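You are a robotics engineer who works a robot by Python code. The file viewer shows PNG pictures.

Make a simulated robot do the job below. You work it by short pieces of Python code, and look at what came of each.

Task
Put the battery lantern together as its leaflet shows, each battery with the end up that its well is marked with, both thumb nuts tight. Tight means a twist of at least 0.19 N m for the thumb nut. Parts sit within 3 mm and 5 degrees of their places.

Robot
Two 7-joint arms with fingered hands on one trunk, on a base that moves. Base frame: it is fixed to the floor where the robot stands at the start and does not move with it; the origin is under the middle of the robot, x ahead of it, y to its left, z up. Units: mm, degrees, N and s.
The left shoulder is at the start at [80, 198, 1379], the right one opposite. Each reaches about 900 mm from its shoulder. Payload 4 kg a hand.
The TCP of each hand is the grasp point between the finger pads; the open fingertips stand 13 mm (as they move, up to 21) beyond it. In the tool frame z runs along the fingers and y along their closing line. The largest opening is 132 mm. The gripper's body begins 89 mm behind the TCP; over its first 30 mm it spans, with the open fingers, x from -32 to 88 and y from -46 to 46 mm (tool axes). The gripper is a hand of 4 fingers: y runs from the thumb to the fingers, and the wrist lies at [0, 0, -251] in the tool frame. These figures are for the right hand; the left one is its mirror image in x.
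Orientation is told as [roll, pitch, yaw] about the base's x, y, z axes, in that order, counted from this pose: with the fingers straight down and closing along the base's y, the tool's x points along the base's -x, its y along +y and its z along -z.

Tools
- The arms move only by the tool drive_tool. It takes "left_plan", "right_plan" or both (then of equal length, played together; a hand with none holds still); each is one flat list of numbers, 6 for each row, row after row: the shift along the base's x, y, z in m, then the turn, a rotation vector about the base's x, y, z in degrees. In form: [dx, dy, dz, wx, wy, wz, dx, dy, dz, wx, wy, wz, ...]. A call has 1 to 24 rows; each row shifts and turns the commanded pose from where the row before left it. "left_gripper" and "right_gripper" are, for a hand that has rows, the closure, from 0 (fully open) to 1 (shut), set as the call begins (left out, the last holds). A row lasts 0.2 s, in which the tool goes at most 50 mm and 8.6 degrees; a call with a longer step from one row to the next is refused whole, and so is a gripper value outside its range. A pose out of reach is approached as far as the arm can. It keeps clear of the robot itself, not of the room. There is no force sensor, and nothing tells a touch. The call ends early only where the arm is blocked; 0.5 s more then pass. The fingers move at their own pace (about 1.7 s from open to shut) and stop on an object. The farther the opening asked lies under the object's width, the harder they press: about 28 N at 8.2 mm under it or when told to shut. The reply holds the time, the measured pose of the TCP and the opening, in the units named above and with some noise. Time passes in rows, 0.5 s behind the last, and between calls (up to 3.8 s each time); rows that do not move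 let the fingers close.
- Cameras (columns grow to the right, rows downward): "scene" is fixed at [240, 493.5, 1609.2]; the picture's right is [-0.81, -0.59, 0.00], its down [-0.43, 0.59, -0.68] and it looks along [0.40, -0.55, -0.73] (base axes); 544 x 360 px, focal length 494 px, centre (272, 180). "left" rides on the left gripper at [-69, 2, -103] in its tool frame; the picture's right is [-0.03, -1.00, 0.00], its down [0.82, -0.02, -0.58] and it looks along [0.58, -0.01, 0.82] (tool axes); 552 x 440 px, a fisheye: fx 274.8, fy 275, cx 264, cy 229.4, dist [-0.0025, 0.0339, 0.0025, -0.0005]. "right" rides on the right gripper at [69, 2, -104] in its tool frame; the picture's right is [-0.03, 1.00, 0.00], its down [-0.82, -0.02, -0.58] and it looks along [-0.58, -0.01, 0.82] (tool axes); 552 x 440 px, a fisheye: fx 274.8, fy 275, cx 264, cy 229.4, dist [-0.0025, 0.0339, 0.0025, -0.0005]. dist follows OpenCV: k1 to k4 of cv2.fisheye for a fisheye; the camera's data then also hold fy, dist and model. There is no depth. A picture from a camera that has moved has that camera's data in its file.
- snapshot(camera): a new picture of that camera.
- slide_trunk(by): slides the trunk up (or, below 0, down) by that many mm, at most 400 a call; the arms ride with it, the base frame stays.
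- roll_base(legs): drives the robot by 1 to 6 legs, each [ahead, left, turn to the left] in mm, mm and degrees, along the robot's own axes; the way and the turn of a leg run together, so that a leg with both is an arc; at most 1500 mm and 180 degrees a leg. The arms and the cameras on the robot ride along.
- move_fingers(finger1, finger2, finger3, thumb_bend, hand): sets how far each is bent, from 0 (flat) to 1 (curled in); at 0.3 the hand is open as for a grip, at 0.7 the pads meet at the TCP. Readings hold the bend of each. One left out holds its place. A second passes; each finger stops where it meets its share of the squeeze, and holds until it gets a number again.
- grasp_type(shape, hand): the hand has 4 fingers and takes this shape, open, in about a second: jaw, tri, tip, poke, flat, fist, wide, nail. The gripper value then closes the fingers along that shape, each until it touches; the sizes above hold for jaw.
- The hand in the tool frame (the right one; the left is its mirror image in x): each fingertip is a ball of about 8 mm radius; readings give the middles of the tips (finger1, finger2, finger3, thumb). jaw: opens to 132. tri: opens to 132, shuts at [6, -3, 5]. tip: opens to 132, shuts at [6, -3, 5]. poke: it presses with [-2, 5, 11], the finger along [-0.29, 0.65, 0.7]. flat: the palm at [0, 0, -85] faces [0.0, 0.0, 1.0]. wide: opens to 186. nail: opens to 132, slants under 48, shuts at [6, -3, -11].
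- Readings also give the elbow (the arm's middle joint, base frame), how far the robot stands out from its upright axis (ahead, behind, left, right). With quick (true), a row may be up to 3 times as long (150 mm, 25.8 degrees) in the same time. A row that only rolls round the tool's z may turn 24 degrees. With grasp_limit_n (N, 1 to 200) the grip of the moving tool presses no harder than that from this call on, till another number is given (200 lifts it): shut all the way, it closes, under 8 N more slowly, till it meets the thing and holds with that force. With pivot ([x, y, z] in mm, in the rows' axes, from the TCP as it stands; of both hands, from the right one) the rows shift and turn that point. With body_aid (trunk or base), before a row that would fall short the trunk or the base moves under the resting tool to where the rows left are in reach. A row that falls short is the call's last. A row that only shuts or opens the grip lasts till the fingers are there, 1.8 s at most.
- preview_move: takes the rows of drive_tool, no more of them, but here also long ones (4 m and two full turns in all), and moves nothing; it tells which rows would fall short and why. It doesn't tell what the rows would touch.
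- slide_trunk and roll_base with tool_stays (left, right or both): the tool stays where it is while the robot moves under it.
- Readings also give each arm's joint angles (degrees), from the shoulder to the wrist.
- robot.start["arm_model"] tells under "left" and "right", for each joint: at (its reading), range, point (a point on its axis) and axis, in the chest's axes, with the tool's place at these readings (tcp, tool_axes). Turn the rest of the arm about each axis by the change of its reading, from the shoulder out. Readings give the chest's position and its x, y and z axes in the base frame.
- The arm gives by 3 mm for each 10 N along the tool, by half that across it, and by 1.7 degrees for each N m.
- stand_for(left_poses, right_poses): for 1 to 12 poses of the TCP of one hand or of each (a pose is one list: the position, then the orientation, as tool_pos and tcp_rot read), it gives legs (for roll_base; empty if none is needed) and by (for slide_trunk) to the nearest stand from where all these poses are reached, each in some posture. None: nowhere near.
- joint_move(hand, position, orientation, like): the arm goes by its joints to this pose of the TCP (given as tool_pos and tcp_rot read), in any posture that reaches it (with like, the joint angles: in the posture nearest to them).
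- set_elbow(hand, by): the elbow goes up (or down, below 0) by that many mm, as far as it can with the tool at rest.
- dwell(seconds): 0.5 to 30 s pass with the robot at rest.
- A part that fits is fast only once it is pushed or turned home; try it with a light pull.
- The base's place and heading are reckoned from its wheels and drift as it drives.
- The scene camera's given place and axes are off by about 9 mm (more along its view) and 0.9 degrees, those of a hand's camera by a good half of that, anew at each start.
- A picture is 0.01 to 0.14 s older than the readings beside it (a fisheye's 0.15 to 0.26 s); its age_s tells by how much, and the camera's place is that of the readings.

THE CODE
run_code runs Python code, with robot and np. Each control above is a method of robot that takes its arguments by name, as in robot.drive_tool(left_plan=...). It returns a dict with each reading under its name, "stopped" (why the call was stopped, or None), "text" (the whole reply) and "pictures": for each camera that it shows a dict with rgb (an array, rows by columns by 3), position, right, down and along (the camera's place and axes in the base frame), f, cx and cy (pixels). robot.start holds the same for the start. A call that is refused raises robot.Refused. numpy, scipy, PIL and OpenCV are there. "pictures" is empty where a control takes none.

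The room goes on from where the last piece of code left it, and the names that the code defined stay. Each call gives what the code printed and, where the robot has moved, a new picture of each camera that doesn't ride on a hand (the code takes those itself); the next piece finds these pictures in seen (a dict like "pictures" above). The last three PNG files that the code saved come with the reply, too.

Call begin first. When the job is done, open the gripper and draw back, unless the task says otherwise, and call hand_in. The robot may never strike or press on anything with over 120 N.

Request:
begin()

```text
The code runs in /workdir/runs/start0.
time_s: 0.0
left_tool_pos: [344.9, 179.3, 977.4]
left_tcp_rot: [0.0, -0.1, 0.0]
left_opening: 131.8
left_shape: jaw
left_bend: [0.3, 0.3, 0.3, 0.3]
left_fingertips: [[-17.8, 74.3, 4.7], [18.4, 73.9, 4.5], [18.3, -74.0, 5.2], [-18.4, -73.9, 4.4]]
left_joint angles: [-3.9, -55.8, 81.9, 85.5, 121.9, 145.4, -144.2]
left_elbow: [48.7, 199.8, 1150.3]
right_tool_pos: [349.4, -171.9, 1033.6]
right_tcp_rot: [0.0, 0.1, 0.0]
right_opening: 131.9
right_shape: jaw
right_bend: [0.3, 0.3, 0.3, 0.3]
right_fingertips: [[17.9, 74.7, 5.1], [-17.8, 73.4, 4.4], [-18.3, -74.7, 5.1], [18.2, -74.7, 5.2]]
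right_joint angles: [-5.6, -58.5, 93.6, 83.0, 105.8, 163.9, 21.4]
right_elbow: [65.1, -197.2, 1176.7]
trunk travel left (down, up): [-789.0, 51.0]
robot x, y, heading: [-1.1, 1.1, -0.1]
stands out: [439.0, 275.0, 275.0, 275.0]
chest position: [1.5, 0.1, 1378.0]
chest axes: [[1.0, 0.0, -0.0007], [0.0, 1.0, 0.0], [0.0007, 0.0, 1.0]]
at 0 s; pictures: scene
```

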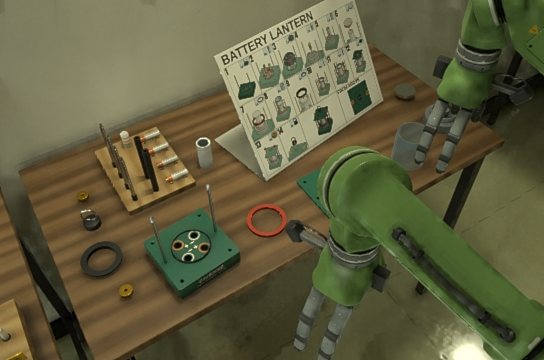

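```python
import numpy as np, cv2, json, time
from PIL import Image
print({k:(v if k not in('pictures','text') else '...') for k,v in robot.start.items()})
def save(p,name,scale=1):
    im=Image.fromarray(p['rgb'] if isinstance(p,dict) else p)
    if scale!=1: im=im.resize((int(im.width*scale),int(im.height*scale)),Image.LANCZOS)
    im.save(name)
P={}
for c in ['scene','left','right']:
    r=robot.snapshot(camera=c)
    P[c]=r['pictures'][c]
    print({k:v for k,v in P[c].items() if k!='rgb'})
    save(P[c],c+'.png',2.5 if c=='scene' else 2)
print(r['text'])
```

```text
{'stopped': None, 'text': '...', 'time_s': 0.0, 'left_tool_pos': [344.9, 179.3, 977.4], 'left_tcp_rot': [0.0, -0.1, 0.0], 'left_opening': 131.8, 'left_shape': 'jaw', 'left_bend': [0.3, 0.3, 0.3, 0.3], 'left_fingertips': [[-17.8, 74.3, 4.7], [18.4, 73.9, 4.5], [18.3, -74.0, 5.2], [-18.4, -73.9, 4.4]], 'left_joint angles': [-3.9, -55.8, 81.9, 85.5, 121.9, 145.4, -144.2], 'left_elbow': [48.7, 199.8, 1150.3], 'right_tool_pos': [349.4, -171.9, 1033.6], 'right_tcp_rot': [0.0, 0.1, 0.0], 'right_opening': 131.9, 'right_shape': 'jaw', 'right_bend': [0.3, 0.3, 0.3, 0.3], 'right_fingertips': [[17.9, 74.7, 5.1], [-17.8, 73.4, 4.4], [-18.3, -74.7, 5.1], [18.2, -74.7, 5.2]], 'right_joint angles': [-5.6, -58.5, 93.6, 83.0, 105.8, 163.9, 21.4], 'right_elbow': [65.1, -197.2, 1176.7], 'trunk travel left (down, up)': [-789.0, 51.0], 'robot x, y, heading': [-1.1, 1.1, -0.1], 'stands out': [439.0, 275.0, 275.0, 275.0], 'chest position': [1.5, 0.1, 1378.0], 'chest axes': [[1.0, 0.0, -0.0007], [0.0, 1.0, 0.0], [0.0007, 0.0, 1.0]], 'pictures': '...', 'arm_model': {'left': {'at': [-3.94, -55.81, 81.86, 85.51, 121.9, 145.43, -144.16], 'range': [[-107.0, 107.0], [-66.0, 124.0], [-26.0, 95.0], [2.0, 147.0], [-164.0, 164.0], [-164.0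, 164.0], [-172.0, 172.0]], 'point': [[79.0, 197.5, 100.2], [79.1, 197.5, 0.2], [-59.5, 207.1, -94.3], [46.5, 199.8, -229.3], [150.3, 192.6, -226.8], [342.8, 179.4, -150.4], [342.8, 179.4, -220.4]], 'axis': [[-0.0007, 0.0, 1.0], [-0.0686, -0.9976, 0.0], [-0.0686, -0.9976, 0.0], [-0.0686, -0.9976, 0.0], [-0.9276, 0.0638, -0.3681], [-0.7025, 0.507, 0.4994], [-0.001, 0.0002, 1.0]], 'slides': [False, False, False, False, False, False, False], 'tcp': [343.0, 179.3, -401.8], 'tool_axes': [[-1.0, -0.0001, -0.0009], [-0.0001, 1.0, -0.0002], [0.001, -0.0002, -1.0]]}, 'right': {'at': [-5.6, -58.48, 93.56, 82.97, 105.82, 163.87, 21.43], 'range': [[-107.0, 107.0], [-66.0, 124.0], [-26.0, 95.0], [2.0, 147.0], [-164.0, 164.0], [-164.0, 164.0], [-172.0, 172.0]], 'point': [[79.0, -197.5, 100.2], [79.1, -197.5, 0.2], [-63.4, -211.5, -87.7], [62.1, -199.2, -204.3], [164.7, -189.1, -190.2], [346.9, -171.2, -92.5], [347.0, -171.2, -162.5]], 'axis': [[0.0007, 0.0, -1.0], [0.0976, -0.9952, 0.0001], [0.0976, -0.9952, 0.0001], [0.0976, -0.9952, 0.0001], [0.878, 0.0862, 0.4708], [0.8065, 0.3164, -0.4995], [0.0008, 0.0001, -1.0]], 'slides': [False, False, False, False, False, False, False], 'tcp': [347.1, -171.2, -343.8], 'tool_axes': [[-1.0, 0.0, -0.0008], [0.0, 1.0, 0.0001], [0.0008, 0.0001, -1.0]]}}}
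{'position': array([ 240. ,  493.5, 1609.2]), 'right': array([-0.8086, -0.5884,  0.    ]), 'down': array([-0.4313,  0.5927, -0.6802]), 'along': array([ 0.4002, -0.55  , -0.733 ]), 'f': 494.5, 'cx': 272.0, 'cy': 180.0, 'age_s': 0.033}
{'position': array([ 416.4,  180.3, 1080.7]), 'right': array([ 2.560e-02, -9.997e-01,  5.000e-04]), 'down': array([-0.8158, -0.0206,  0.5779]), 'along': array([-0.5777, -0.0153, -0.8161]), 'f': 274.8, 'cx': 264.0, 'cy': 229.4, 'fy': 275.0, 'dist': array([-0.0025,  0.0339,  0.0025, -0.0005]), 'model': 'fisheye', 'age_s': 0.227}
{'position': array([ 279.6, -171.4, 1137.5]), 'right': array([ 2.430e-02,  9.997e-01, -5.000e-04]), 'down': array([ 0.8161, -0.0196,  0.5776]), 'along': array([ 0.5774, -0.0145, -0.8163]), 'f': 274.8, 'cx': 264.0, 'cy': 229.4, 'fy': 275.0, 'dist': array([-0.0025,  0.0339,  0.0025, -0.0005]), 'model': 'fisheye', 'age_s': 0.192}
taken
at 0 s; pictures: scene.png, left.png, right.png
```

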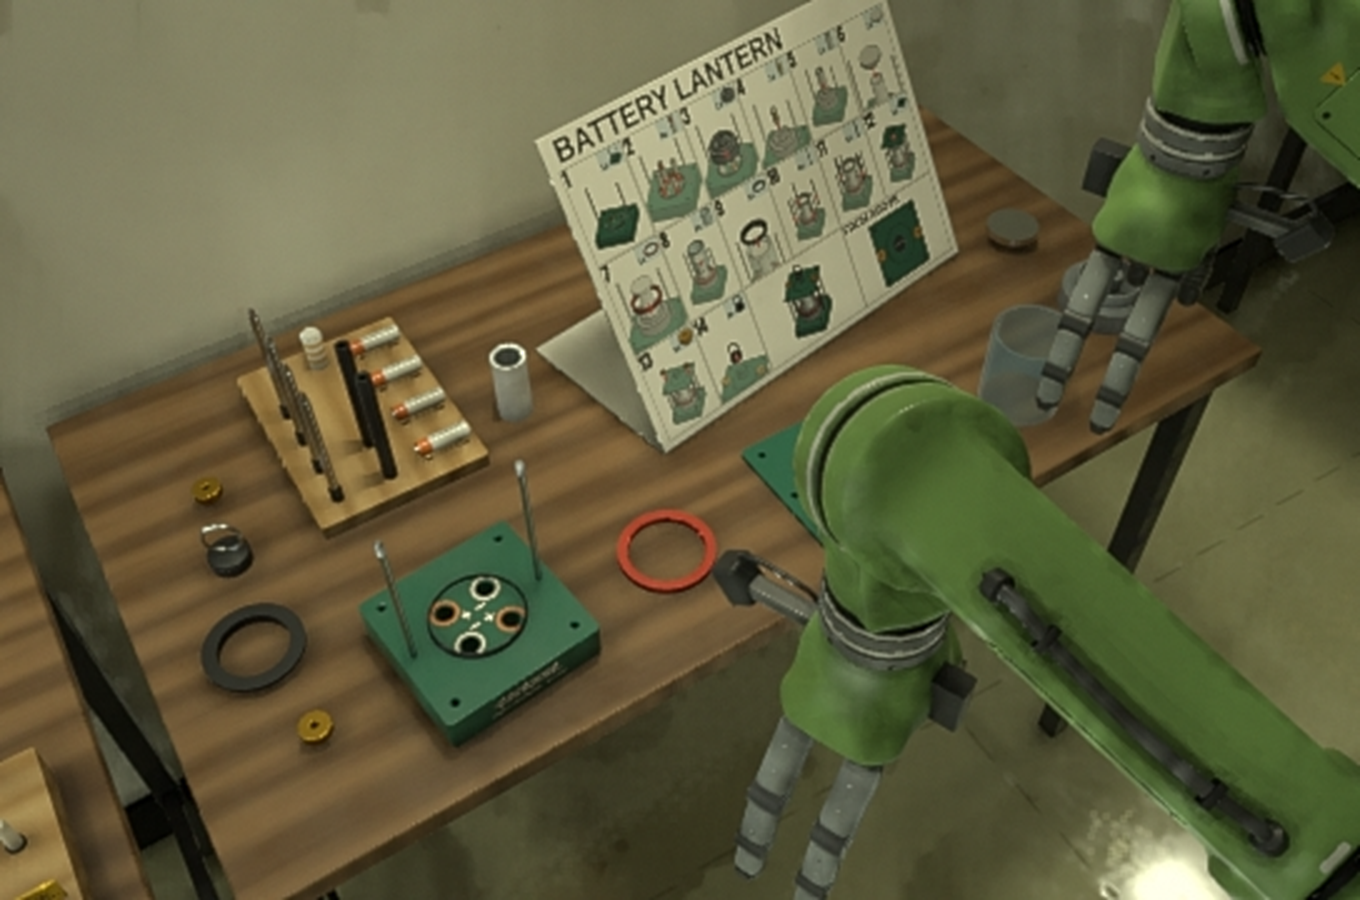

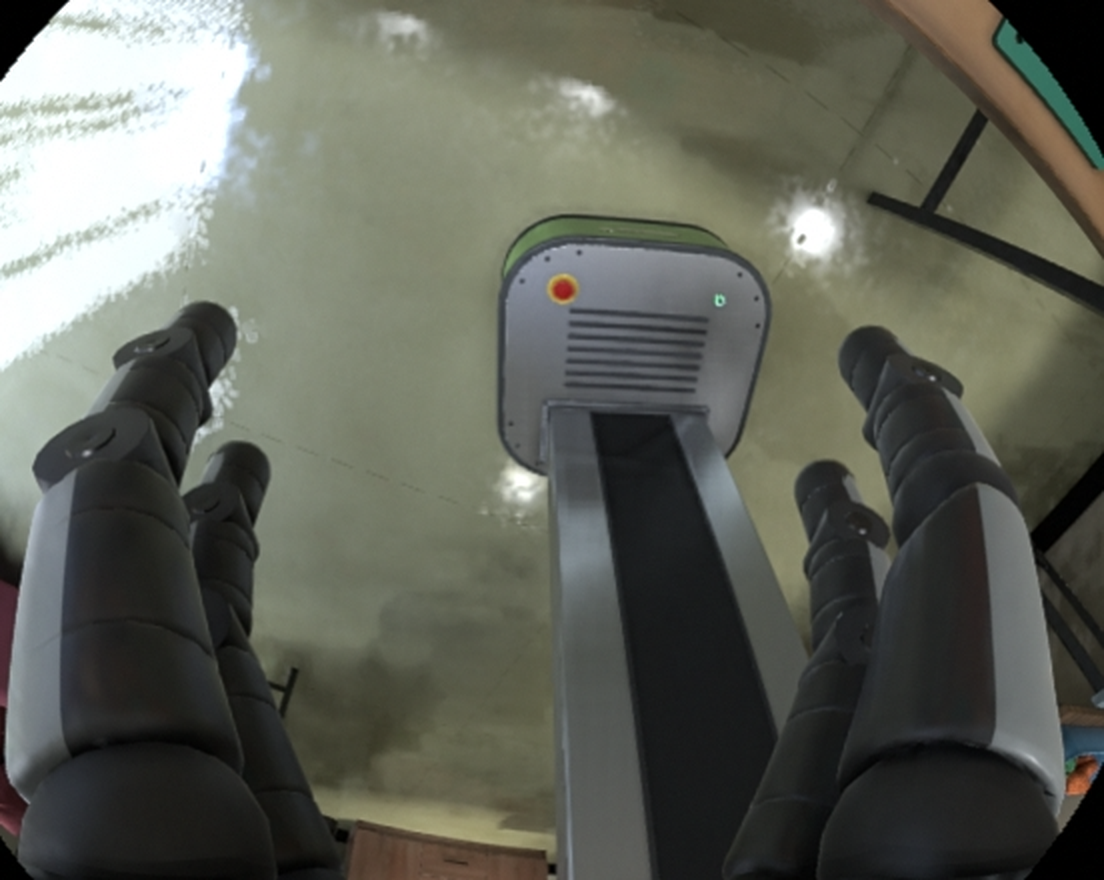

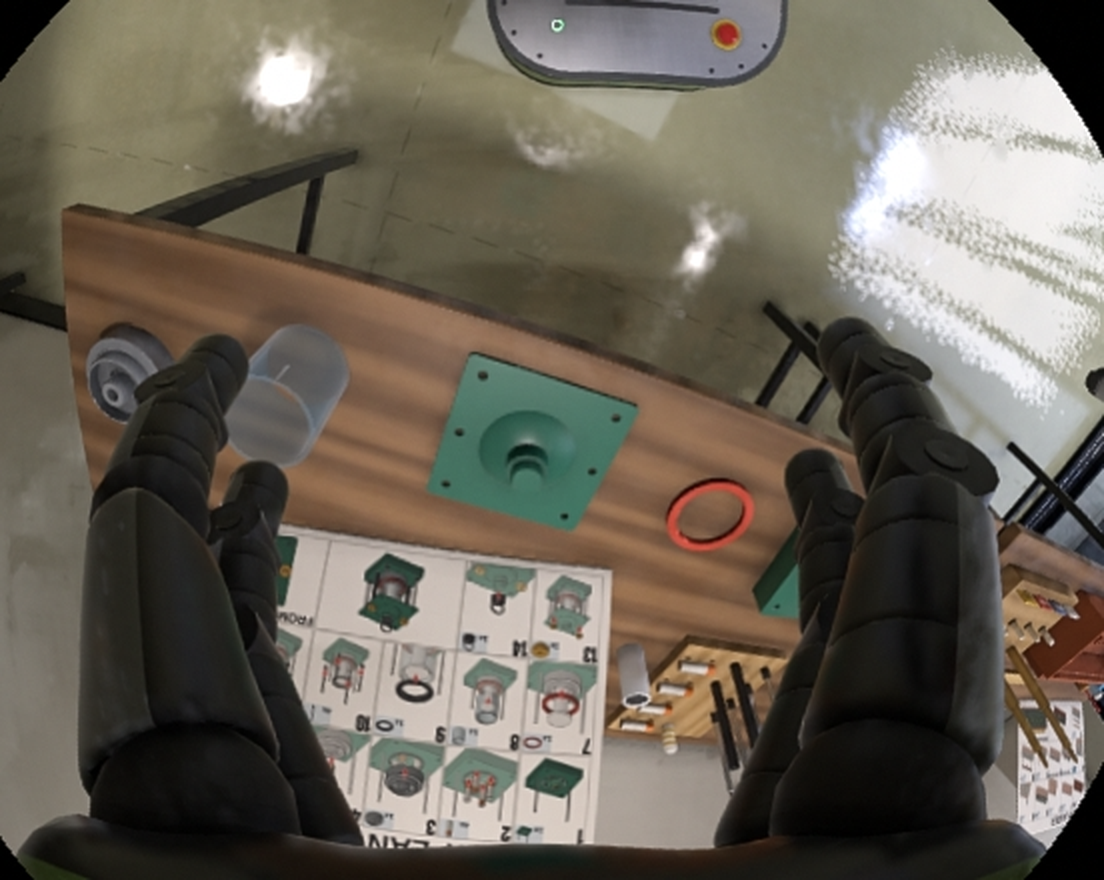

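```python
from scipy.spatial.transform import Rotation as Rot
from scipy.optimize import least_squares
np.set_printoptions(precision=2,suppress=True,linewidth=160)
def ray(p,u,v):
    fx=p['f'];fy=p.get('fy',fx)
    x=(u-p['cx'])/fx;y=(v-p['cy'])/fy
    if p.get('model')=='fisheye':
        td=np.hypot(x,y);k=p['dist'];t=td
        for i in range(20):
            f=t*(1+k[0]*t**2+k[1]*t**4+k[2]*t**6+k[3]*t**8)-td
            df=1+3*k[0]*t**2+5*k[1]*t**4+7*k[2]*t**6+9*k[3]*t**8
            t-=f/df
        s=np.sin(t)/max(td,1e-9)
        d=np.array([x*s,y*s,np.cos(t)])
    else:
        d=np.array([x,y,1.]);d/=np.linalg.norm(d)
    return np.array(p['position'],float), d[0]*p['right']+d[1]*p['down']+d[2]*p['along']
def proj(p,X):
    X=np.asarray(X,float);D=X-p['position']
    x=D@p['right'];y=D@p['down'];z=D@p['along']
    fx=p['f'];fy=p.get('fy',fx)
    if p.get('model')=='fisheye':
        r=np.hypot(x,y);t=np.arctan2(r,z);k=p['dist']
        td=t*(1+k[0]*t**2+k[1]*t**4+k[2]*t**6+k[3]*t**8)
        s=td/np.maximum(r,1e-9)
        return np.stack([p['cx']+fx*x*s,p['cy']+fy*y*s],-1)
    return np.stack([p['cx']+fx*x/z,p['cy']+fy*y/z],-1)
def onz(p,u,v,z):
    o,d=ray(p,u,v);return o+d*(z-o[2])/d[2]
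def tri(obs):
    A=np.zeros((3,3));b=np.zeros(3);rs=[]
    for p,u,v in obs:
        o,d=ray(p,u,v);M=np.eye(3)-np.outer(d,d);A+=M;b+=M@o;rs.append((o,M))
    X=np.linalg.solve(A,b)
    return X,[float(np.linalg.norm(M@(X-o))) for o,M in rs]
print(tri([(P['scene'],667/2.5,549/2.5),(P['right'],710/2,514/2)]))
print(tri([(P['scene'],744/2.5,452/2.5),(P['right'],575/2,529/2)]))
print(tri([(P['scene'],1259/2.5,348/2.5),(P['right'],64/2,209/2)]))
print(tri([(P['scene'],666/2.5,451/2.5),(P['right'],611/2,570/2)]))
```

```text
(array([616.28, -17.67, 781.54]), [16.302394916143367, 16.30239491614339])
(array([ 624.89, -143.2 ,  785.63]), [16.193986835395116, 16.193986835395044])
(array([ 288.88, -344.61,  962.85]), [6.038005383896666, 6.038005383896733])
(array([ 685.13, -105.81,  780.99]), [16.150460667974727, 16.150460667974798])
at 0 s; pictures: none, as the robot has not moved
```

```python
def ortho(p,z,xr,yr,res=1.0,grid=100):
    # image: up = +x, left=+y
    xs=np.arange(xr[1],xr[0],-res);ys=np.arange(yr[1],yr[0],-res)
    X,Y=np.meshgrid(xs,ys,indexing='ij')
    uv=proj(p,np.stack([X,Y,np.full_like(X,z)],-1)).astype(np.float32)
    im=cv2.remap(p['rgb'],uv[...,0],uv[...,1],cv2.INTER_CUBIC)
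    if grid:
        for x in np.arange(np.ceil(xr[0]/grid)*grid,xr[1],grid):
            r=int(round((xr[1]-x)/res));cv2.line(im,(0,r),(12,r),(255,255,0),1);cv2.putText(im,str(int(x)),(14,r+4),0,0.4,(255,255,0),1)
            for y in np.arange(np.ceil(yr[0]/grid)*grid,yr[1],grid):
                c=int(round((yr[1]-y)/res));cv2.drawMarker(im,(c,r),(0,255,255),cv2.MARKER_CROSS,5,1)
        for y in np.arange(np.ceil(yr[0]/grid)*grid,yr[1],grid):
            c=int(round((yr[1]-y)/res));cv2.line(im,(c,0),(c,12),(255,255,0),1);cv2.putText(im,str(int(y)),(c-12,24),0,0.4,(255,255,0),1)
    return im
save(ortho(P['scene'],780,(200,1200),(-800,500),1.1),'a.png')
save(ortho(P['right'],780,(200,1200),(-800,500),1.1),'b.png')
```

```text
at 0 s; pictures: a.png, b.png
```

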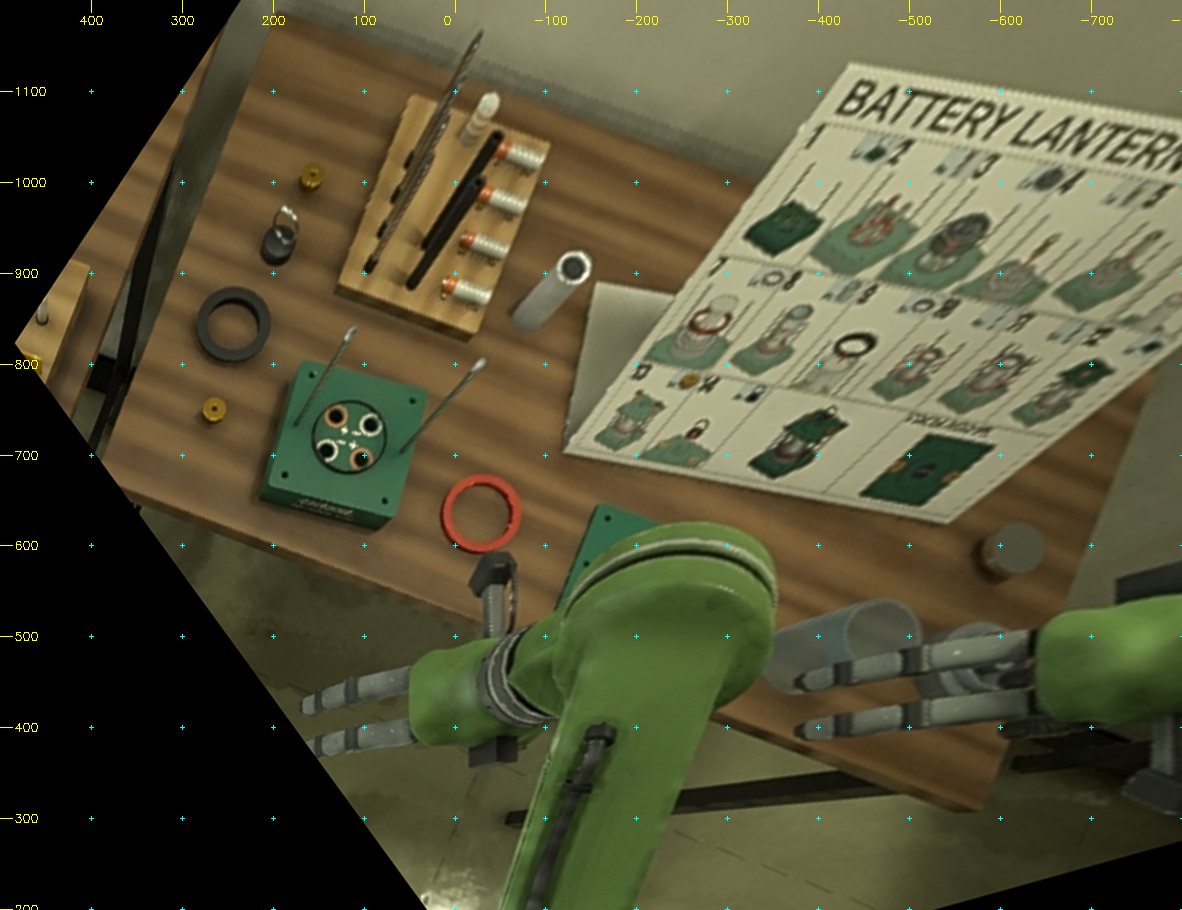

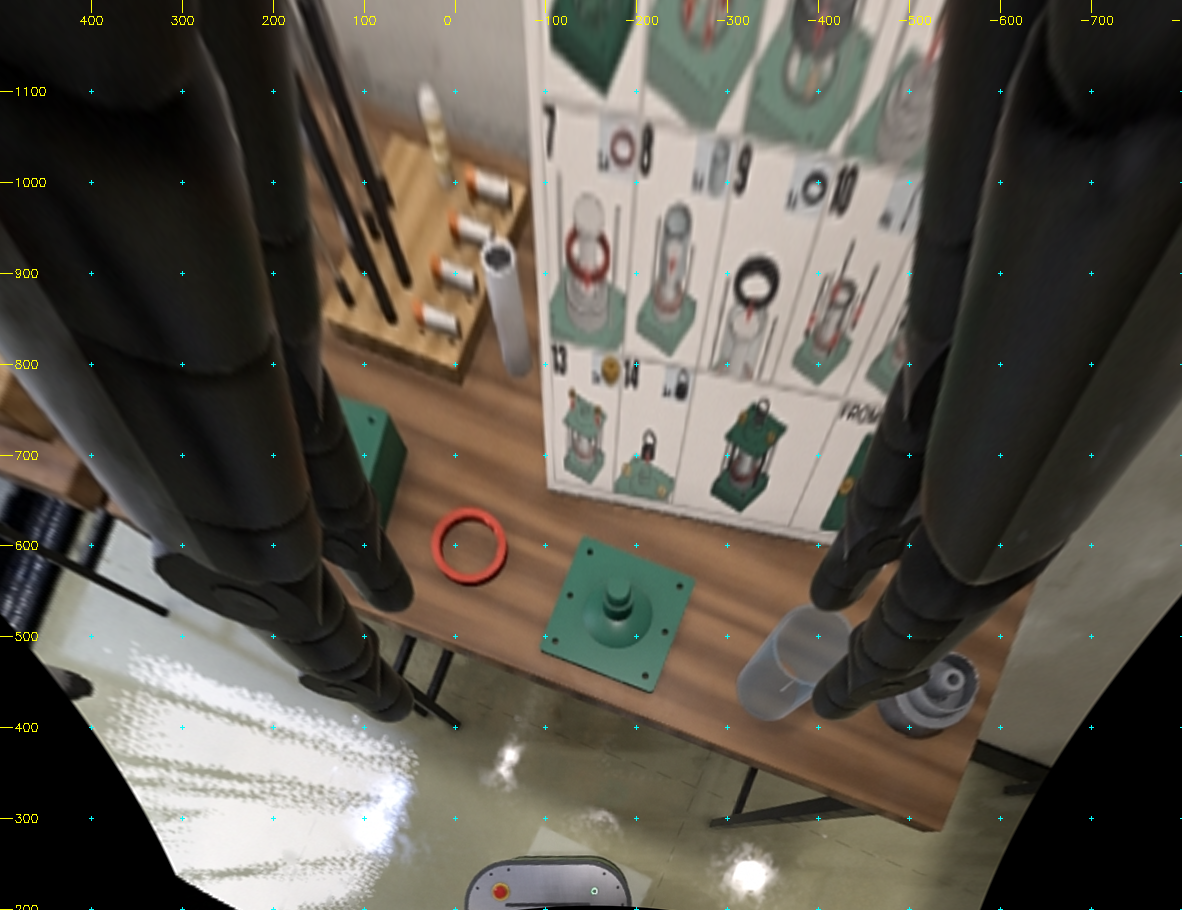

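```python
R0=np.diag([-1.,1,-1])
def rpy2R(a): return Rot.from_euler('xyz',a,degrees=True).as_matrix()@R0
def R2rpy(R): return Rot.from_matrix(R@R0).as_euler('xyz',degrees=True)
def rv(v): return Rot.from_rotvec(np.radians(v)).as_matrix()
def Rz(a): return rv([0,0,a])
def Rx(a): return rv([a,0,0])
def Ry(a): return rv([0,a,0])
S={'last':robot.start}
def pose(h,r=None):
    r=r or S['last'];return np.array(r[h+'_tool_pos'],float),rpy2R(r[h+'_tcp_rot'])
CMD={h:pose(h) for h in('left','right')}
def upd(r):
    if 'left_tool_pos' in r: S['last']=r
    if r.get('stopped'): print('STOPPED:',r['stopped'])
    return r
def sync(h=None):
    for k in ([h] if h else ['left','right']): CMD[k]=pose(k)
def mkrows(p0,Ra,p1,Rb,step=30,astep=7,nmin=1):
    w=Rot.from_matrix(Rb@Ra.T).as_rotvec(degrees=True);d=p1-p0
    n=int(max(nmin,np.ceil(np.linalg.norm(d)/step-1e-9),np.ceil(np.linalg.norm(w)/astep-1e-9)))
    return [list(d/n/1000)+list(w/n)]*n
def runrows(h,rows,grip=None,**kw):
    r=None
    for i in range(0,len(rows),24):
        ch=rows[i:i+24]
        a={h+'_plan':[float(x) for row in ch for x in row]}
        if grip is not None and i==0: a[h+'_gripper']=float(grip)
        r=upd(robot.drive_tool(**a,**kw))
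        p,R=CMD[h]
        for row in ch:
            p=p+np.array(row[:3])*1000;R=rv(row[3:])@R
        CMD[h]=(p,R)
        if r.get('stopped'):
            print(r['text'][:600]);sync(h);break
    return r
def st(h):
    r=S['last'];p,R=pose(h)
    print(h,'pos',p,'rpy',r[h+'_tcp_rot'],'err',p-CMD[h][0],'open',r[h+'_opening'],'q',r[h+'_joint angles'],'t',r['time_s'])
def go(h,p=None,R=None,d=None,step=30,astep=7,grip=None,nmin=1,quiet=False,**kw):
    p0,Ra=CMD[h]
    p1=p0.copy() if p is None else np.array(p,float)
    if d is not None: p1=p1+np.array(d,float)
    if R is None: Rb=Ra
    else:
        Rb=np.array(R,float)
        if Rb.shape==(3,): Rb=rpy2R(Rb)
    r=runrows(h,mkrows(p0,Ra,p1,Rb,step,astep,nmin),grip,**kw)
    if not quiet: st(h)
    return r
r=robot.snapshot(camera='right');print(r.keys())
L=[]
for i in range(6):
    r=upd(robot.dwell(seconds=0.5));L.append(r['left_tool_pos']+r['left_tcp_rot']+r['right_tool_pos']+r['right_tcp_rot']+r['robot x, y, heading'])
print(np.array(L))
r=go('left',p=[345,180,1100]);print(r['text']);print(r['pictures'].keys())
r=go('right',p=[345,-180,1100])
```

```text
dict_keys(['stopped', 'text', 'taken', 'pictures'])
[[ 345.   179.3  977.4    0.    -0.1    0.   349.4 -172.  1033.6    0.     0.1    0.    -1.1    1.1   -0.1]
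 [ 344.9  179.3  977.4    0.    -0.1    0.   349.4 -171.9 1033.6    0.     0.1    0.    -1.1    1.1   -0.1]
 [ 344.9  179.3  977.4    0.    -0.1    0.   349.4 -171.9 1033.6    0.     0.1    0.    -1.1    1.1   -0.1]
 [ 344.9  179.3  977.4    0.    -0.1    0.   349.4 -171.9 1033.6    0.     0.1    0.    -1.1    1.1   -0.1]
 [ 344.9  179.3  977.4    0.    -0.1    0.   349.4 -171.9 1033.6    0.     0.1    0.    -1.1    1.1   -0.1]
 [ 344.9  179.3  977.4    0.    -0.1    0.   349.4 -171.9 1033.6    0.     0.1    0.    -1.1    1.1   -0.1]]
left pos [ 343.7  178.8 1038.9] rpy [0.0, -0.1, 0.0] err [ -1.3  -1.2 -61.1] open 131.8 q [-4.1, -61.2, 95.3, 83.6, 107.1, 162.5, -158.8] t 4.1
time_s: 4.1
left_tool_pos: [343.7, 178.8, 1038.9]
left_tcp_rot: [0.0, -0.1, 0.0]
left_opening: 131.8
left_shape: jaw
left_bend: [0.3, 0.3, 0.3, 0.3]
left_fingertips: [[-17.8, 74.3, 4.7], [18.4, 73.9, 4.5], [18.3, -74.0, 5.2], [-18.4, -73.9, 4.4]]
left_joint angles: [-4.1, -61.2, 95.3, 83.6, 107.1, 162.5, -158.8]
left_elbow: [57.0, 199.6, 1183.1]
left hand out of reach, approached as far as the arm can: row 3 (row 3: joint 3, 6 at its end (1 is at the shoulder); short by 10.0 mm and 0.0 degrees)
right_tool_pos: [349.7, -171.7, 1033.5]
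right_tcp_rot: [0.0, 0.2, 0.0]
right_opening: 131.9
right_shape: jaw
right_bend: [0.3, 0.3, 0.3, 0.3]
right_fingertips: [[17.9, 74.7, 5.1], [-17.8, 73.4, 4.4], [-18.3, -74.7, 5.1], [18.2, -74.7, 5.2]]
right_joint angles: [-5.7, -58.1, 93.0, 83.1, 106.0, 163.7, 21.6]
right_elbow: [65.1, -197.2, 1176.7]
left joints allow a turn about the tool's z of: [10.0, -330.0]
trunk travel left (down, up): [-789.0, 51.0]
robot x, y, heading: [-1.1, 1.1, -0.1]
stands out: [439.0, 275.0, 275.0, 275.0]
chest position: [1.1, 0.5, 1381.1]
chest axes: [[1.0, 0.0, -0.0008], [0.0, 1.0, 0.0], [0.0008, 0.0, 1.0]]
dict_keys([])
right pos [ 349.3 -172.  1039.9] rpy [0.1, 0.1, 0.0] err [  4.3   8.  -60.1] open 131.9 q [-5.4, -59.2, 94.7, 82.7, 105.6, 164.2, 20.9] t 4.5
at 5 s; pictures: scene
```

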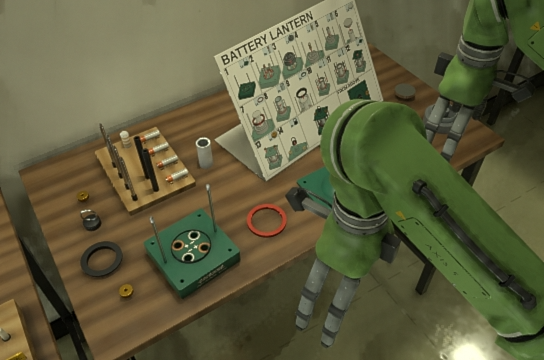

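```python
def runrows(h,rows,grip=None,**kw):
    r=None;S['short']=False
    for i in range(0,len(rows),24):
        ch=rows[i:i+24]
        a={h+'_plan':[float(x) for row in ch for x in row]}
        if grip is not None and i==0: a[h+'_gripper']=float(grip)
        r=upd(robot.drive_tool(**a,**kw))
        p,R=CMD[h]
        for row in ch:
            p=p+np.array(row[:3])*1000;R=rv(row[3:])@R
        CMD[h]=(p,R)
        odd=[l for l in r['text'].split('\n') if ('out of reach' in l or 'blocked' in l or 'short' in l)]
        if r.get('stopped') or odd:
            print('!!',odd);sync(h);S['short']=True;break
    return r
sync()
AM=robot.start['arm_model']
def fk(h,q,full=False):
    m=AM[h];R=np.eye(3);t=np.zeros(3);pts=[];axs=[]
    for i in range(7):
        a=np.array(m['axis'][i]);a=a/np.linalg.norm(a);c=np.array(m['point'][i])
        pts.append(R@c+t);axs.append(R@a)
        Ri=rv(a*(q[i]-m['at'][i]));t=t+R@(c-Ri@c);R=R@Ri
    p=R@np.array(m['tcp'])+t;Rt=R@np.array(m['tool_axes']).T
    return (p,Rt,np.array(pts),np.array(axs)) if full else (p,Rt)
def ik(h,p,R,q0,margin=2,it=60):
    rg=np.array(AM[h]['range']);lo=rg[:,0]+margin;hi=rg[:,1]-margin
    q=np.clip(np.array(q0,float),lo,hi)
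    for k in range(it):
        pp,RR,pts,axs=fk(h,q,True)
        e=np.r_[p-pp,200*Rot.from_matrix(R@RR.T).as_rotvec()]
        if np.linalg.norm(e)<0.2: return q,0
        J=np.vstack([np.cross(axs,pp-pts).T,200*axs.T])
        free=np.ones(7,bool)
        for _ in range(3):
            Jf=J*free
            dq=np.degrees(Jf.T@np.linalg.solve(Jf@Jf.T+100*np.eye(6),e))
            bad=((q<=lo+1e-6)&(dq<0))|((q>=hi-1e-6)&(dq>0))
            if not bad.any():break
            free&=~bad
        dq*=min(1,20/max(abs(dq).max(),1e-9))
        q=np.clip(q+dq,lo,hi)
    return q,np.linalg.norm(e)
for h in('left','right'):
    p,R=fk(h,S['last'][h+'_joint angles']);print(p+S['last']['chest position'],R2rpy(R),pose(h)[0])
t0=time.time()
h='right'
print('rows: TCP z rel. chest; cols: forward of shoulder')
xs=list(range(100,700,50));print('     ',xs)
for z in range(-150,-851,-50):
    row=[];
    for x in xs:
        best=None
        for q0 in ([0,-58,93,83,105,163,20],[0,20,20,60,140,100,20],[0,60,0,30,150,60,20]):
            q,e=ik(h,np.array([79+x,-197.5,z]),R0,q0)
            if e==0: best=q;break
        row.append('  .  ' if best is None else '%4d '%best[6])
    print(z,''.join(row))
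print(time.time()-t0)
```

```text
[ 343.41  179.15 1040.52] [ 0.01 -0.03 -0.  ] [ 343.5  178.9 1038.8]
[ 347.84 -171.3  1040.78] [ 0.09 -0.11  0.06] [ 349.3 -172.  1039.9]
rows: TCP z rel. chest; cols: forward of shoulder
      [100, 150, 200, 250, 300, 350, 400, 450, 500, 550, 600, 650]
-150   .    .    .    .    .    .    .    .    .    .    22   .  
-200   .    .    .    .    .    .    .    .    17   19   25   .  
-250   .    .    .    .    .    .    .    .    18   22   30   .  
-300   .    .    .    .    .    .    .    18   21   27   36   .  
-350   .    .    .    17   17   18   20   23   27   33   42   .  
-400   20   19   25   23   23   25   27   30   35   40   48   .  
-450   39   36   32   31   30   31   34   37   41   47   55   .  
-500   49   44   41   39   39   39   41   44   48   53   .    .  
-550   55   51   48   47   46   47   48   51   54   59   .    .  
-600   60   57   55   53   53   53   54   57   60   .    .    .  
-650   64   61   60   59   58   59   60   62   67   .    .    .  
-700   67   66   64   64   63   64   66   69   .    .    .    .  
-750   71   69   68   68   68   69   .    .    .    .    .    .  
-800   .    .    .    .    .    .    .    .    .    .    .    .  
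-850   .    .    .    .    .    .    .    .    .    .    .    .  
12.448849201202393
at 5 s; pictures: none, as the robot has not moved
```

```python
r=upd(robot.slide_trunk(by=45));sync();print(r['chest position'],r['trunk travel left (down, up)'])
go('left',d=[0,0,-10]);go('right',d=[0,0,-10])
# turn left hand about tool z by -180 (tool z is down => +180 about base z)
rows=[[0,0,0,0,0,15]]*12
r=runrows('left',rows);st('left')
```

```text
[0.8, 0.6, 1421.6] [-834.0, 6.0]
left pos [ 342.8  178.9 1075. ] rpy [0.0, 0.0, 0.0] err [ 0.1 -0.4 -0.4] open 131.8 q [-4.2, -59.7, 92.7, 85.0, 106.3, 163.4, -159.5] t 6.9
right pos [ 346.5 -171.9 1074.6] rpy [0.0, 0.2, 0.0] err [-2.3  0.1  0.2] open 131.9 q [-5.6, -58.2, 92.4, 83.8, 105.8, 163.9, 21.4] t 8.1
left pos [ 342.7  178.  1075.7] rpy [0.0, -0.5, -179.9] err [ 0.  -1.3  0.3] open 131.8 q [-4.2, -59.5, 92.7, 84.7, 104.8, 165.0, 19.1] t 11.0
at 11 s; pictures: scene
```

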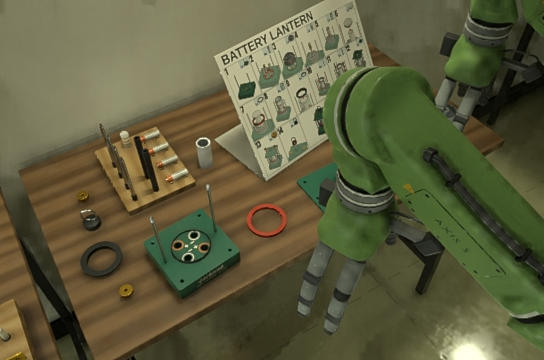

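```python
r=upd(robot.roll_base(legs=[[0,0,-22],[120,200,0]]));sync();print(r['text'])
LOG=[]
def snap(h,name=None,scale=2):
    p=robot.snapshot(camera=h)['pictures'][h]
    p=dict(p);p['cam']=h
    if h!='scene':
        p['tcp']=pose(h);p['q']=list(S['last'][h+'_joint angles'])
    p['id']=len(LOG);LOG.append(p)
    if name: save(np.ascontiguousarray(p['rgb'][::-1,::-1]) if h!='scene' else p['rgb'],name,scale)
    return p
pl=snap('left','a.png');pr=snap('right','b.png')
```

```text
time_s: 14.5
left_tool_pos: [576.1, 179.0, 1073.6]
left_tcp_rot: [0.2, -0.4, 157.9]
left_opening: 131.8
left_shape: jaw
left_bend: [0.3, 0.3, 0.3, 0.3]
left_fingertips: [[-17.8, 74.3, 4.7], [18.4, 73.9, 4.5], [18.3, -74.0, 5.2], [-18.4, -73.9, 4.4]]
left_joint angles: [-4.0, -59.4, 92.7, 84.7, 104.9, 164.9, 18.7]
left_elbow: [319.8, 304.0, 1213.7]
right_tool_pos: [449.4, -147.2, 1075.0]
right_tcp_rot: [-0.1, 0.1, -21.9]
right_opening: 131.9
right_shape: jaw
right_bend: [0.3, 0.3, 0.3, 0.3]
right_fingertips: [[17.9, 74.7, 5.1], [-17.8, 73.4, 4.4], [-18.3, -74.7, 5.1], [18.2, -74.7, 5.2]]
right_joint angles: [-5.6, -58.1, 92.4, 83.7, 105.8, 163.9, 21.4]
right_elbow: [171.0, -68.1, 1213.6]
trunk travel left (down, up): [-831.0, 9.0]
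robot x, y, heading: [190.2, 141.0, -21.7]
stands out: [406.0, 275.0, 275.0, 275.0]
chest position: [192.2, 143.5, 1421.5]
chest axes: [[0.9275, -0.3738, -0.0018], [0.3738, 0.9275, -0.0017], [0.0023, 0.0009, 1.0]]
at 14 s; pictures: scene, a.png, b.png
```

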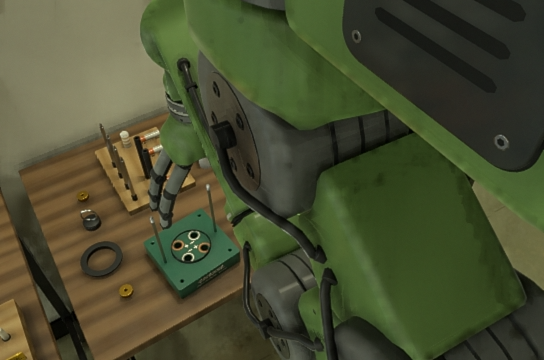

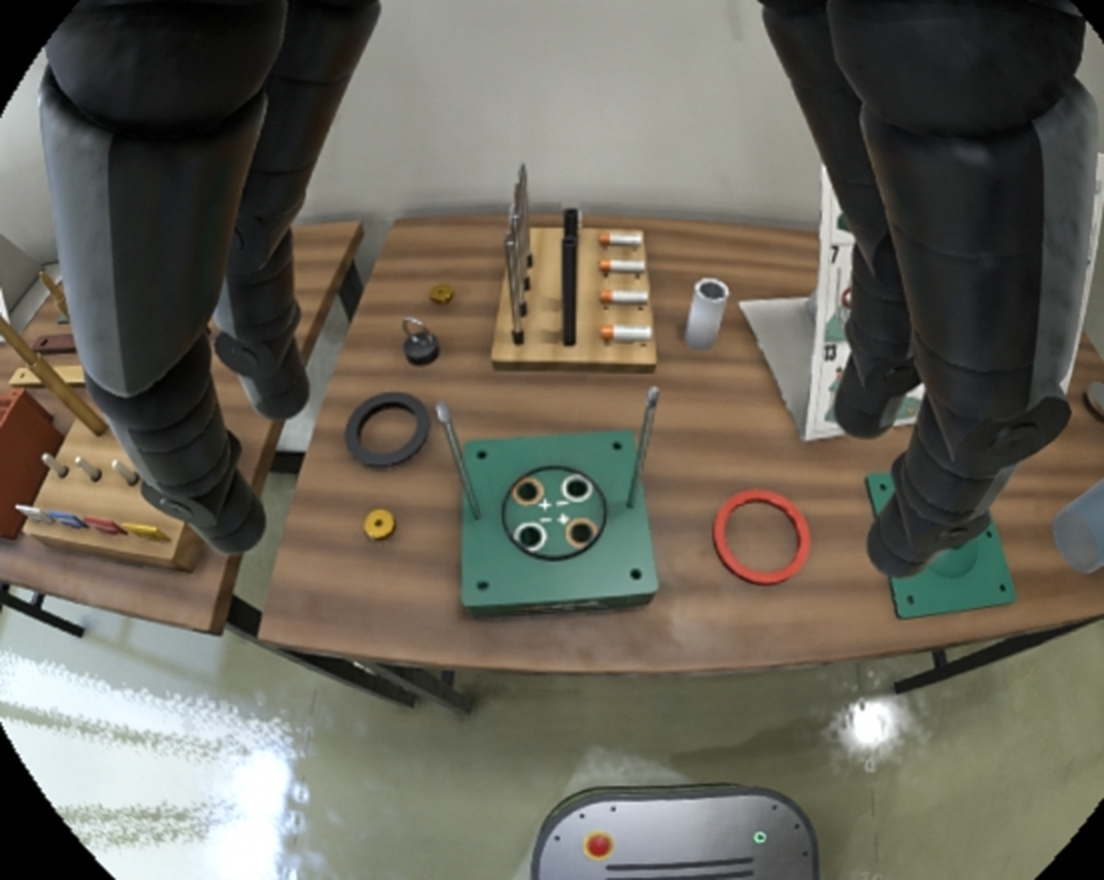

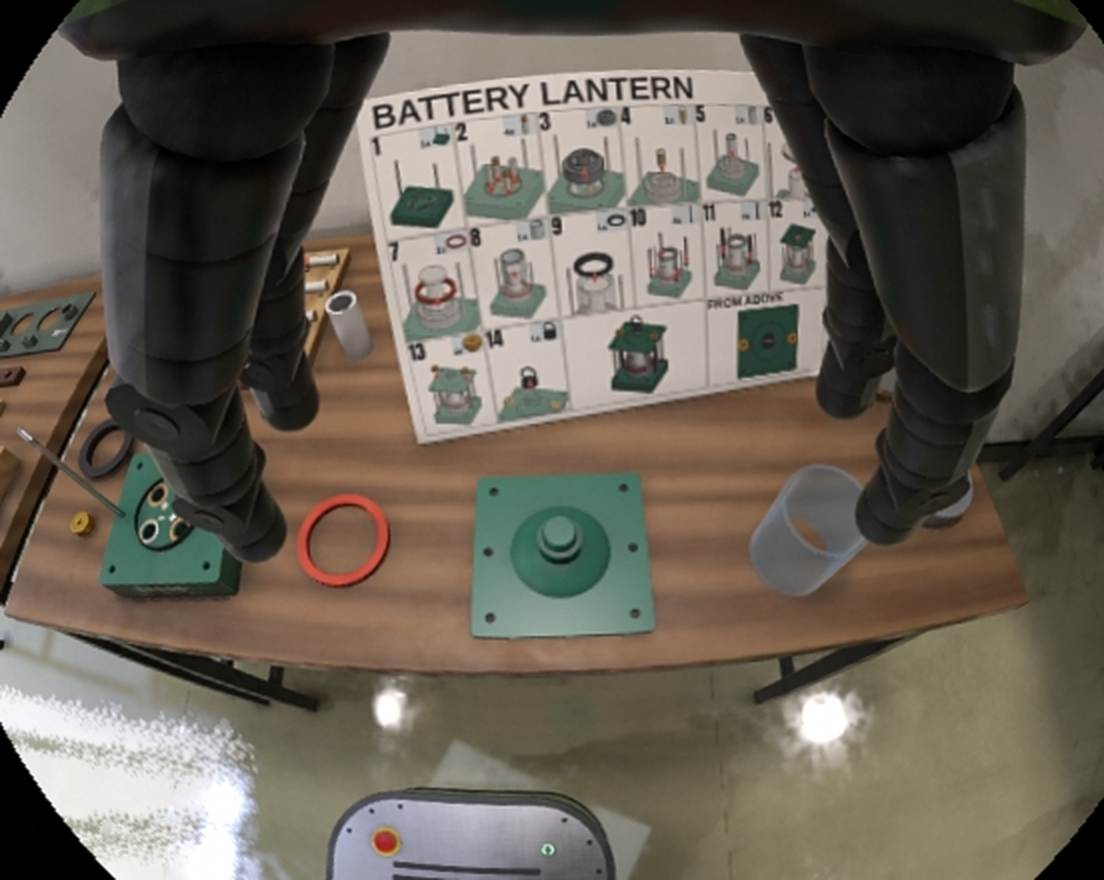

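```python
WF={'R':Rz(22.0),'t':np.zeros(3)}   # p_W = R p_base + t
def pose(h,r=None):
    r=r or S['last'];return WF['R']@np.array(r[h+'_tool_pos'],float)+WF['t'],WF['R']@rpy2R(r[h+'_tcp_rot'])
def chest():
    r=S['last'];return WF['R']@np.array(r['chest position'],float)+WF['t'],WF['R']@np.array(r['chest axes']).T
def ori(h,yaw=0,pitch=0,roll=0):
    # pitch>0: fingers swing forward (+x) ; yaw about z; camera behind the hand at yaw 0
    B=R0 if h=='right' else Rz(180)@R0
    return Rz(yaw)@Ry(-pitch)@Rx(roll)@B
def ypr(h,R):
    B=R0 if h=='right' else Rz(180)@R0
    a=Rot.from_matrix(R@B.T).as_euler('xyz',degrees=True);return np.array([a[2],-a[1],a[0]])
def toB(rows):
    out=[]
    for row in rows:
        out+=list(WF['R'].T@np.array(row[:3],float))+list(WF['R'].T@np.array(row[3:],float))
    return [float(x) for x in out]
def runrows(h,rows,grip=None,**kw):
    r=None;S['short']=False
    for i in range(0,len(rows),24):
        ch=rows[i:i+24]
        a={h+'_plan':toB(ch)}
        if grip is not None and i==0: a[h+'_gripper']=float(grip)
        r=upd(robot.drive_tool(**a,**kw))
        p,R=CMD[h]
        for row in ch:
            p=p+np.array(row[:3])*1000;R=rv(row[3:])@R
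        CMD[h]=(p,R)
        odd=[l for l in r['text'].split('\n') if ('out of reach' in l or 'blocked' in l or 'short' in l)]
        if r.get('stopped') or odd:
            print('!!',odd);sync(h);S['short']=True;break
    return r
def st(h):
    r=S['last'];p,R=pose(h)
    print(h,'pos',p,'ypr',ypr(h,R),'err',p-CMD[h][0],'open',r[h+'_opening'],'q',[int(x) for x in r[h+'_joint angles']],'t',r['time_s'])
def go(h,p=None,R=None,d=None,step=30,astep=7,grip=None,nmin=1,quiet=False,**kw):
    p0,Ra=CMD[h]
    p1=p0.copy() if p is None else np.array(p,float)
    if d is not None: p1=p1+np.array(d,float)
    if R is None: Rb=Ra
    else:
        Rb=np.array(R,float)
        if Rb.shape!=(3,3): Rb=ori(h,*np.atleast_1d(Rb))
    r=runrows(h,mkrows(p0,Ra,p1,Rb,step,astep,nmin),grip,**kw)
    if not quiet: st(h)
    if S['short']: raise RuntimeError('move fell short')
    return r
def picW(p):
    p=dict(p);p['position']=WF['R']@p['position']+WF['t']
    for k in('right','down','along'): p[k]=WF['R']@p[k]
    return p
def snap(h,name=None,scale=2):
    p=picW(robot.snapshot(camera=h)['pictures'][h]);p['cam']=h
    if h!='scene':
        p['tcp']=pose(h);p['q']=list(S['last'][h+'_joint angles']);p['tips']=S['last'][h+'_fingertips']
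    p['id']=len(LOG);LOG.append(p)
    if name: save(np.ascontiguousarray(p['rgb'][::-1,::-1]) if h!='scene' else p['rgb'],name,scale)
    return p
def px(u,v,s=2): # from the 180-deg turned, scaled view back to raw pixels
    return 551-((u+0.5)/s-0.5),439-((v+0.5)/s-0.5)
sync();LOG.clear()
pl=snap('left');pr=snap('right');st('left');st('right');print(chest())
go('right',p=[470,-100,1000],R=[0,15])
pr2=snap('right','a.png')
```

```text
left pos [ 467.1   381.78 1073.6 ] ypr [-0.1 -0.4 -0.2] err [0. 0. 0.] open 131.8 q [-4, -59, 92, 84, 104, 164, 18] t 14.5
right pos [ 471.82   31.87 1075.  ] ypr [ 0.1 -0.1 -0.1] err [0. 0. 0.] open 131.9 q [-5, -58, 92, 83, 105, 163, 21] t 14.5
(array([ 124.45,  205.05, 1421.5 ]), array([[ 1., -0.,  0.],
       [ 0.,  1.,  0.],
       [-0., -0.,  1.]]))
!! ["right hand out of reach, approached as far as the arm can: row 3 (row 3: the arm would meet the robot's body; short by 15.0 mm and 1.0 degrees)"]
right pos [ 469.76  -23.11 1043.9 ] ypr [0.1 6.  0.1] err [0. 0. 0.] open 131.9 q [6, -51, 71, 100, 117, 151, 20] t 15.5
Traceback (most recent call last):
  File "code8", line 64, in <module>
    go('right',p=[470,-100,1000],R=[0,15])
    ~~^^^^^^^^^^^^^^^^^^^^^^^^^^^^^^^^^^^^
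  File "code8", line 47, in go
    if S['short']: raise RuntimeError('move fell short')
                   ^^^^^^^^^^^^^^^^^^^^^^^^^^^^^^^^^^^^^
RuntimeError: move fell short
at 15 s; pictures: scene
```

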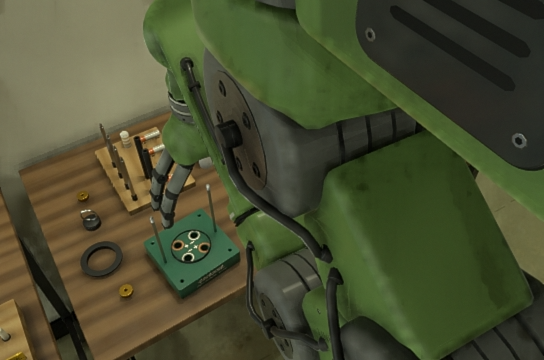

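```python
go('right',p=[560,-70,1020],R=[0,20])
pr2=snap('right','a.png')
```

```text
!! ["right hand out of reach, approached as far as the arm can: row 1 (row 1: the arm would meet the robot's body; short by 25.0 mm and 4.0 degrees)"]
right pos [ 470.04  -22.99 1043.9 ] ypr [0.1 5.9 0. ] err [0. 0. 0.] open 131.9 q [6, -51, 71, 100, 117, 151, 20] t 15.7
Traceback (most recent call last):
  File "code9", line 2, in <module>
    go('right',p=[560,-70,1020],R=[0,20])
    ~~^^^^^^^^^^^^^^^^^^^^^^^^^^^^^^^^^^^
  File "code8", line 47, in go
    if S['short']: raise RuntimeError('move fell short')
                   ^^^^^^^^^^^^^^^^^^^^^^^^^^^^^^^^^^^^^
RuntimeError: move fell short
at 16 s; pictures: scene
```

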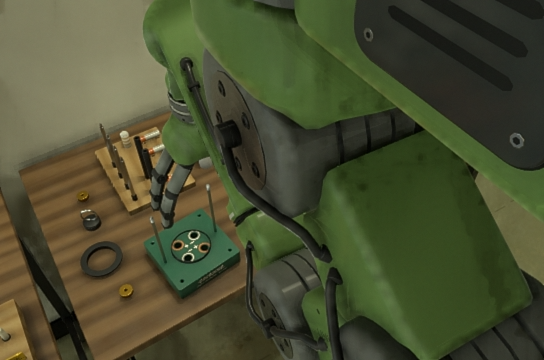

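```python
def prev(h,p,R):
    p0,Ra=CMD[h];Rb=np.array(R,float)
    if Rb.shape!=(3,3): Rb=ori(h,*np.atleast_1d(Rb))
    rows=mkrows(p0,Ra,np.array(p,float),Rb,50,8.5)
    if len(rows)>24:
        rows=mkrows(p0,Ra,np.array(p,float),Rb,1e9,1e9,24)
    r=robot.preview_move(**{h+'_plan':toB(rows)});return r['text']
print(prev('right',[580,0,1020],[0,20]))
go('right',p=[580,0,1020],R=[0,20])
pr2=snap('right','a.png')
print(prev('right',[580,-100,1020],[0,20]))
print(prev('right',[580,-200,1020],[0,30]))
```

```text
every row is in reach
right fingertips at the last pose, as now bent (base frame): [[553.0, -143.0, 1009.0], [584.0, -155.0, 1022.0], [529.0, -292.0, 1021.0], [498.0, -280.0, 1009.0]]
right pos [ 581.2    -0.73 1020.7 ] ypr [ 0.2 19.8 -0.2] err [ 1.2  -0.73  0.7 ] open 131.9 q [0, -26, 46, 102, 134, 127, 43] t 17.0
every row is in reach
right fingertips at the last pose, as now bent (base frame): [[515.0, -236.0, 1009.0], [547.0, -248.0, 1022.0], [491.0, -385.0, 1021.0], [460.0, -373.0, 1009.0]]
every row is in reach
right fingertips at the last pose, as now bent (base frame): [[480.0, -329.0, 1007.0], [509.0, -341.0, 1025.0], [453.0, -478.0, 1025.0], [424.0, -466.0, 1007.0]]
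at 17 s; pictures: scene, a.png
```

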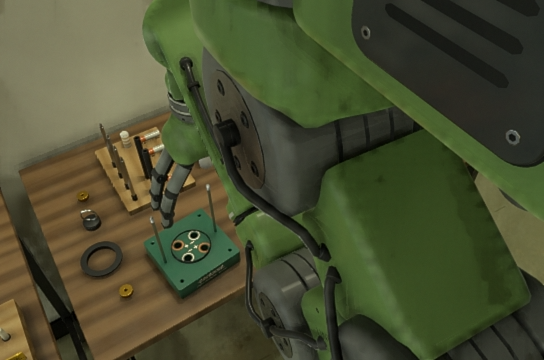

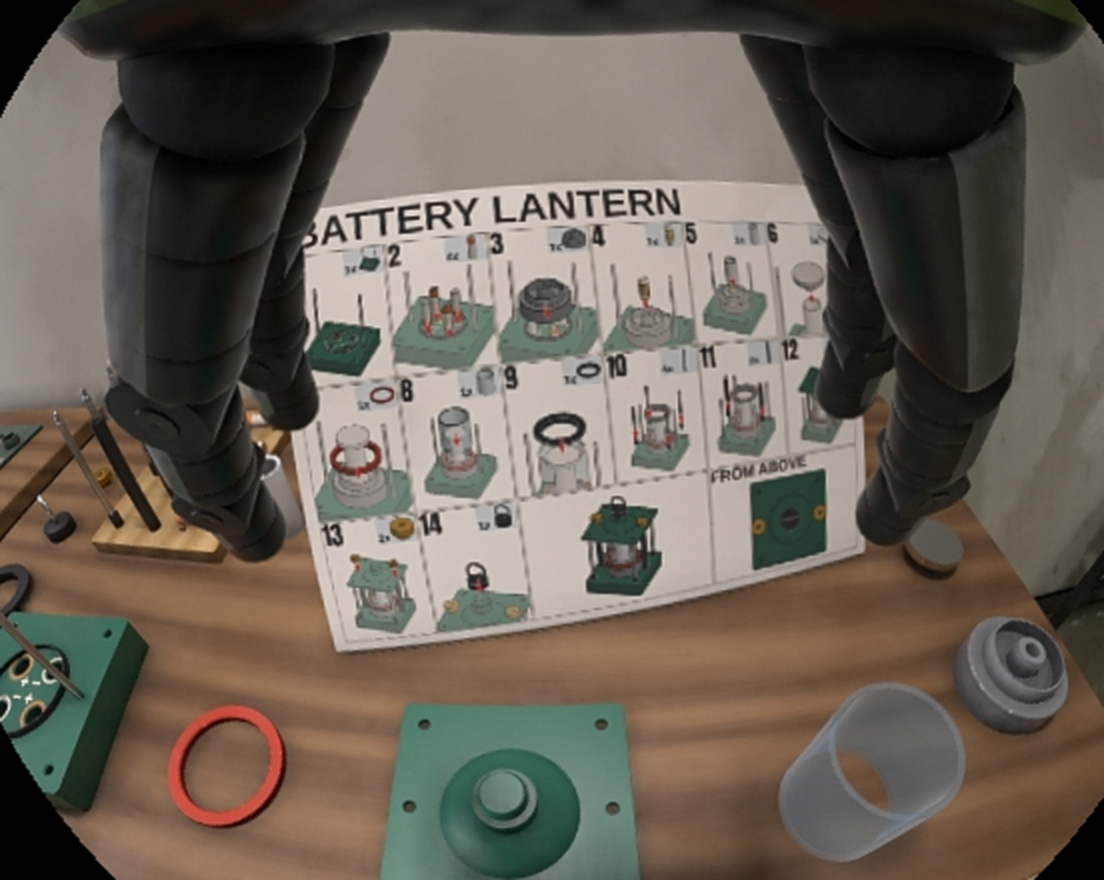

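```python
def T(*obs): return tri([(p,*px(u,v)) for p,u,v in obs])
pts={'BL':((pr,420,444),(pr2,337,652)),'n2':((pr,463,133),(pr2,395,257)),'n5':((pr,701,115),(pr2,691,235)),'n9':((pr,558,226),(pr2,511,378)),'nutL':((pr,743,345),(pr2,758,527)),'nutR':((pr,792,339),(pr2,819,513)),'n14':((pr,493,340),(pr2,430,524)),
'hole':((pr,494,491),(pr2,424,723)),'hole2':((pr,623,488),(pr2,601,723))}
Q={}
for k,o in pts.items():
    Q[k],e=T(*o);print(k,Q[k],np.round(e,1))
A=np.array([Q[k] for k in['BL','n2','n5','n9','nutL','nutR','n14']]);c=A.mean(0);u,s,vt=np.linalg.svd(A-c);n=vt[2]*np.sign(vt[2][0]);print(c,n,(A-c)@n)
LF=(c,n)
```

```text
BL [679.31 171.81 751.76] [0.3 0.3]
n2 [814.96 109.58 990.8 ] [1.4 1.4]
n5 [839.94 -84.75 994.65] [1.6 1.6]
n9 [787.67  36.01 913.59] [1.2 1.2]
nutL [ 929.86 -229.79  613.39] [4.1 4.1]
nutR [ 758.59 -192.69  807.48] [1.8 1.8]
n14 [749.08  98.   818.06] [1.4 1.4]
hole [631.84  98.72 745.32] [0.3 0.3]
hole2 [648.43 -20.44 713.82] [1.1 1.1]
[794.2  -13.12 841.39] [ 0.91  0.39 -0.11] [-23.25  50.53  -2.78   5.31  64.46 -98.85   4.58]
at 17 s; pictures: none, as the robot has not moved
```

```python
def still(h,t=0.5): upd(robot.dwell(seconds=t))
RV=[pr,pr2]
for p,o in [([590,-100,1020],[0,25]),([600,-200,1020],[15,25]),([600,-150,950],[20,30,10]),([600,-50,950],[0,30,-10]),([590,60,980],[-15,25]),([590,120,1050],[-25,20,10])]:
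    go('right',p=p,R=o);RV.append(snap('right'))
def sheet(ps,name,cols=3,s=1):
    ims=[cv2.resize(np.ascontiguousarray(p['rgb'][::-1,::-1]) if isinstance(p,dict) else p,None,fx=s,fy=s,interpolation=cv2.INTER_CUBIC) for p in ps]
    while len(ims)%cols: ims.append(np.zeros_like(ims[0]))
    save(np.vstack([np.hstack(ims[i:i+cols]) for i in range(0,len(ims),cols)]),name)
sheet(RV[2:],'a.png')
```

```text
right pos [ 591.38 -100.16 1019.3 ] ypr [ 0.1 25.1  0.1] err [ 1.38 -0.16 -0.7 ] open 131.9 q [20, -24, 42, 102, 147, 120, 31] t 18.4
right pos [ 602.29 -198.97 1021.1 ] ypr [14.8 25.   0.4] err [2.29 1.03 1.1 ] open 131.9 q [38, -11, 44, 85, 155, 127, -1] t 20.3
!! ['right hand out of reach, approached as far as the arm can: row 3 (row 3: joint 5 at its end (1 is at the shoulder); short by 15.0 mm and 2.0 degrees)']
right pos [ 601.05 -157.19  962.  ] ypr [19.1 29.   8.6] err [0. 0. 0.] open 131.9 q [38, -1, 18, 95, 164, 127, -6] t 21.7
Traceback (most recent call last):
  File "code12", line 5, in <module>
    go('right',p=p,R=o);RV.append(snap('right'))
    ~~^^^^^^^^^^^^^^^^^
  File "code8", line 47, in go
    if S['short']: raise RuntimeError('move fell short')
                   ^^^^^^^^^^^^^^^^^^^^^^^^^^^^^^^^^^^^^
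RuntimeError: move fell short
at 22 s; pictures: scene
```

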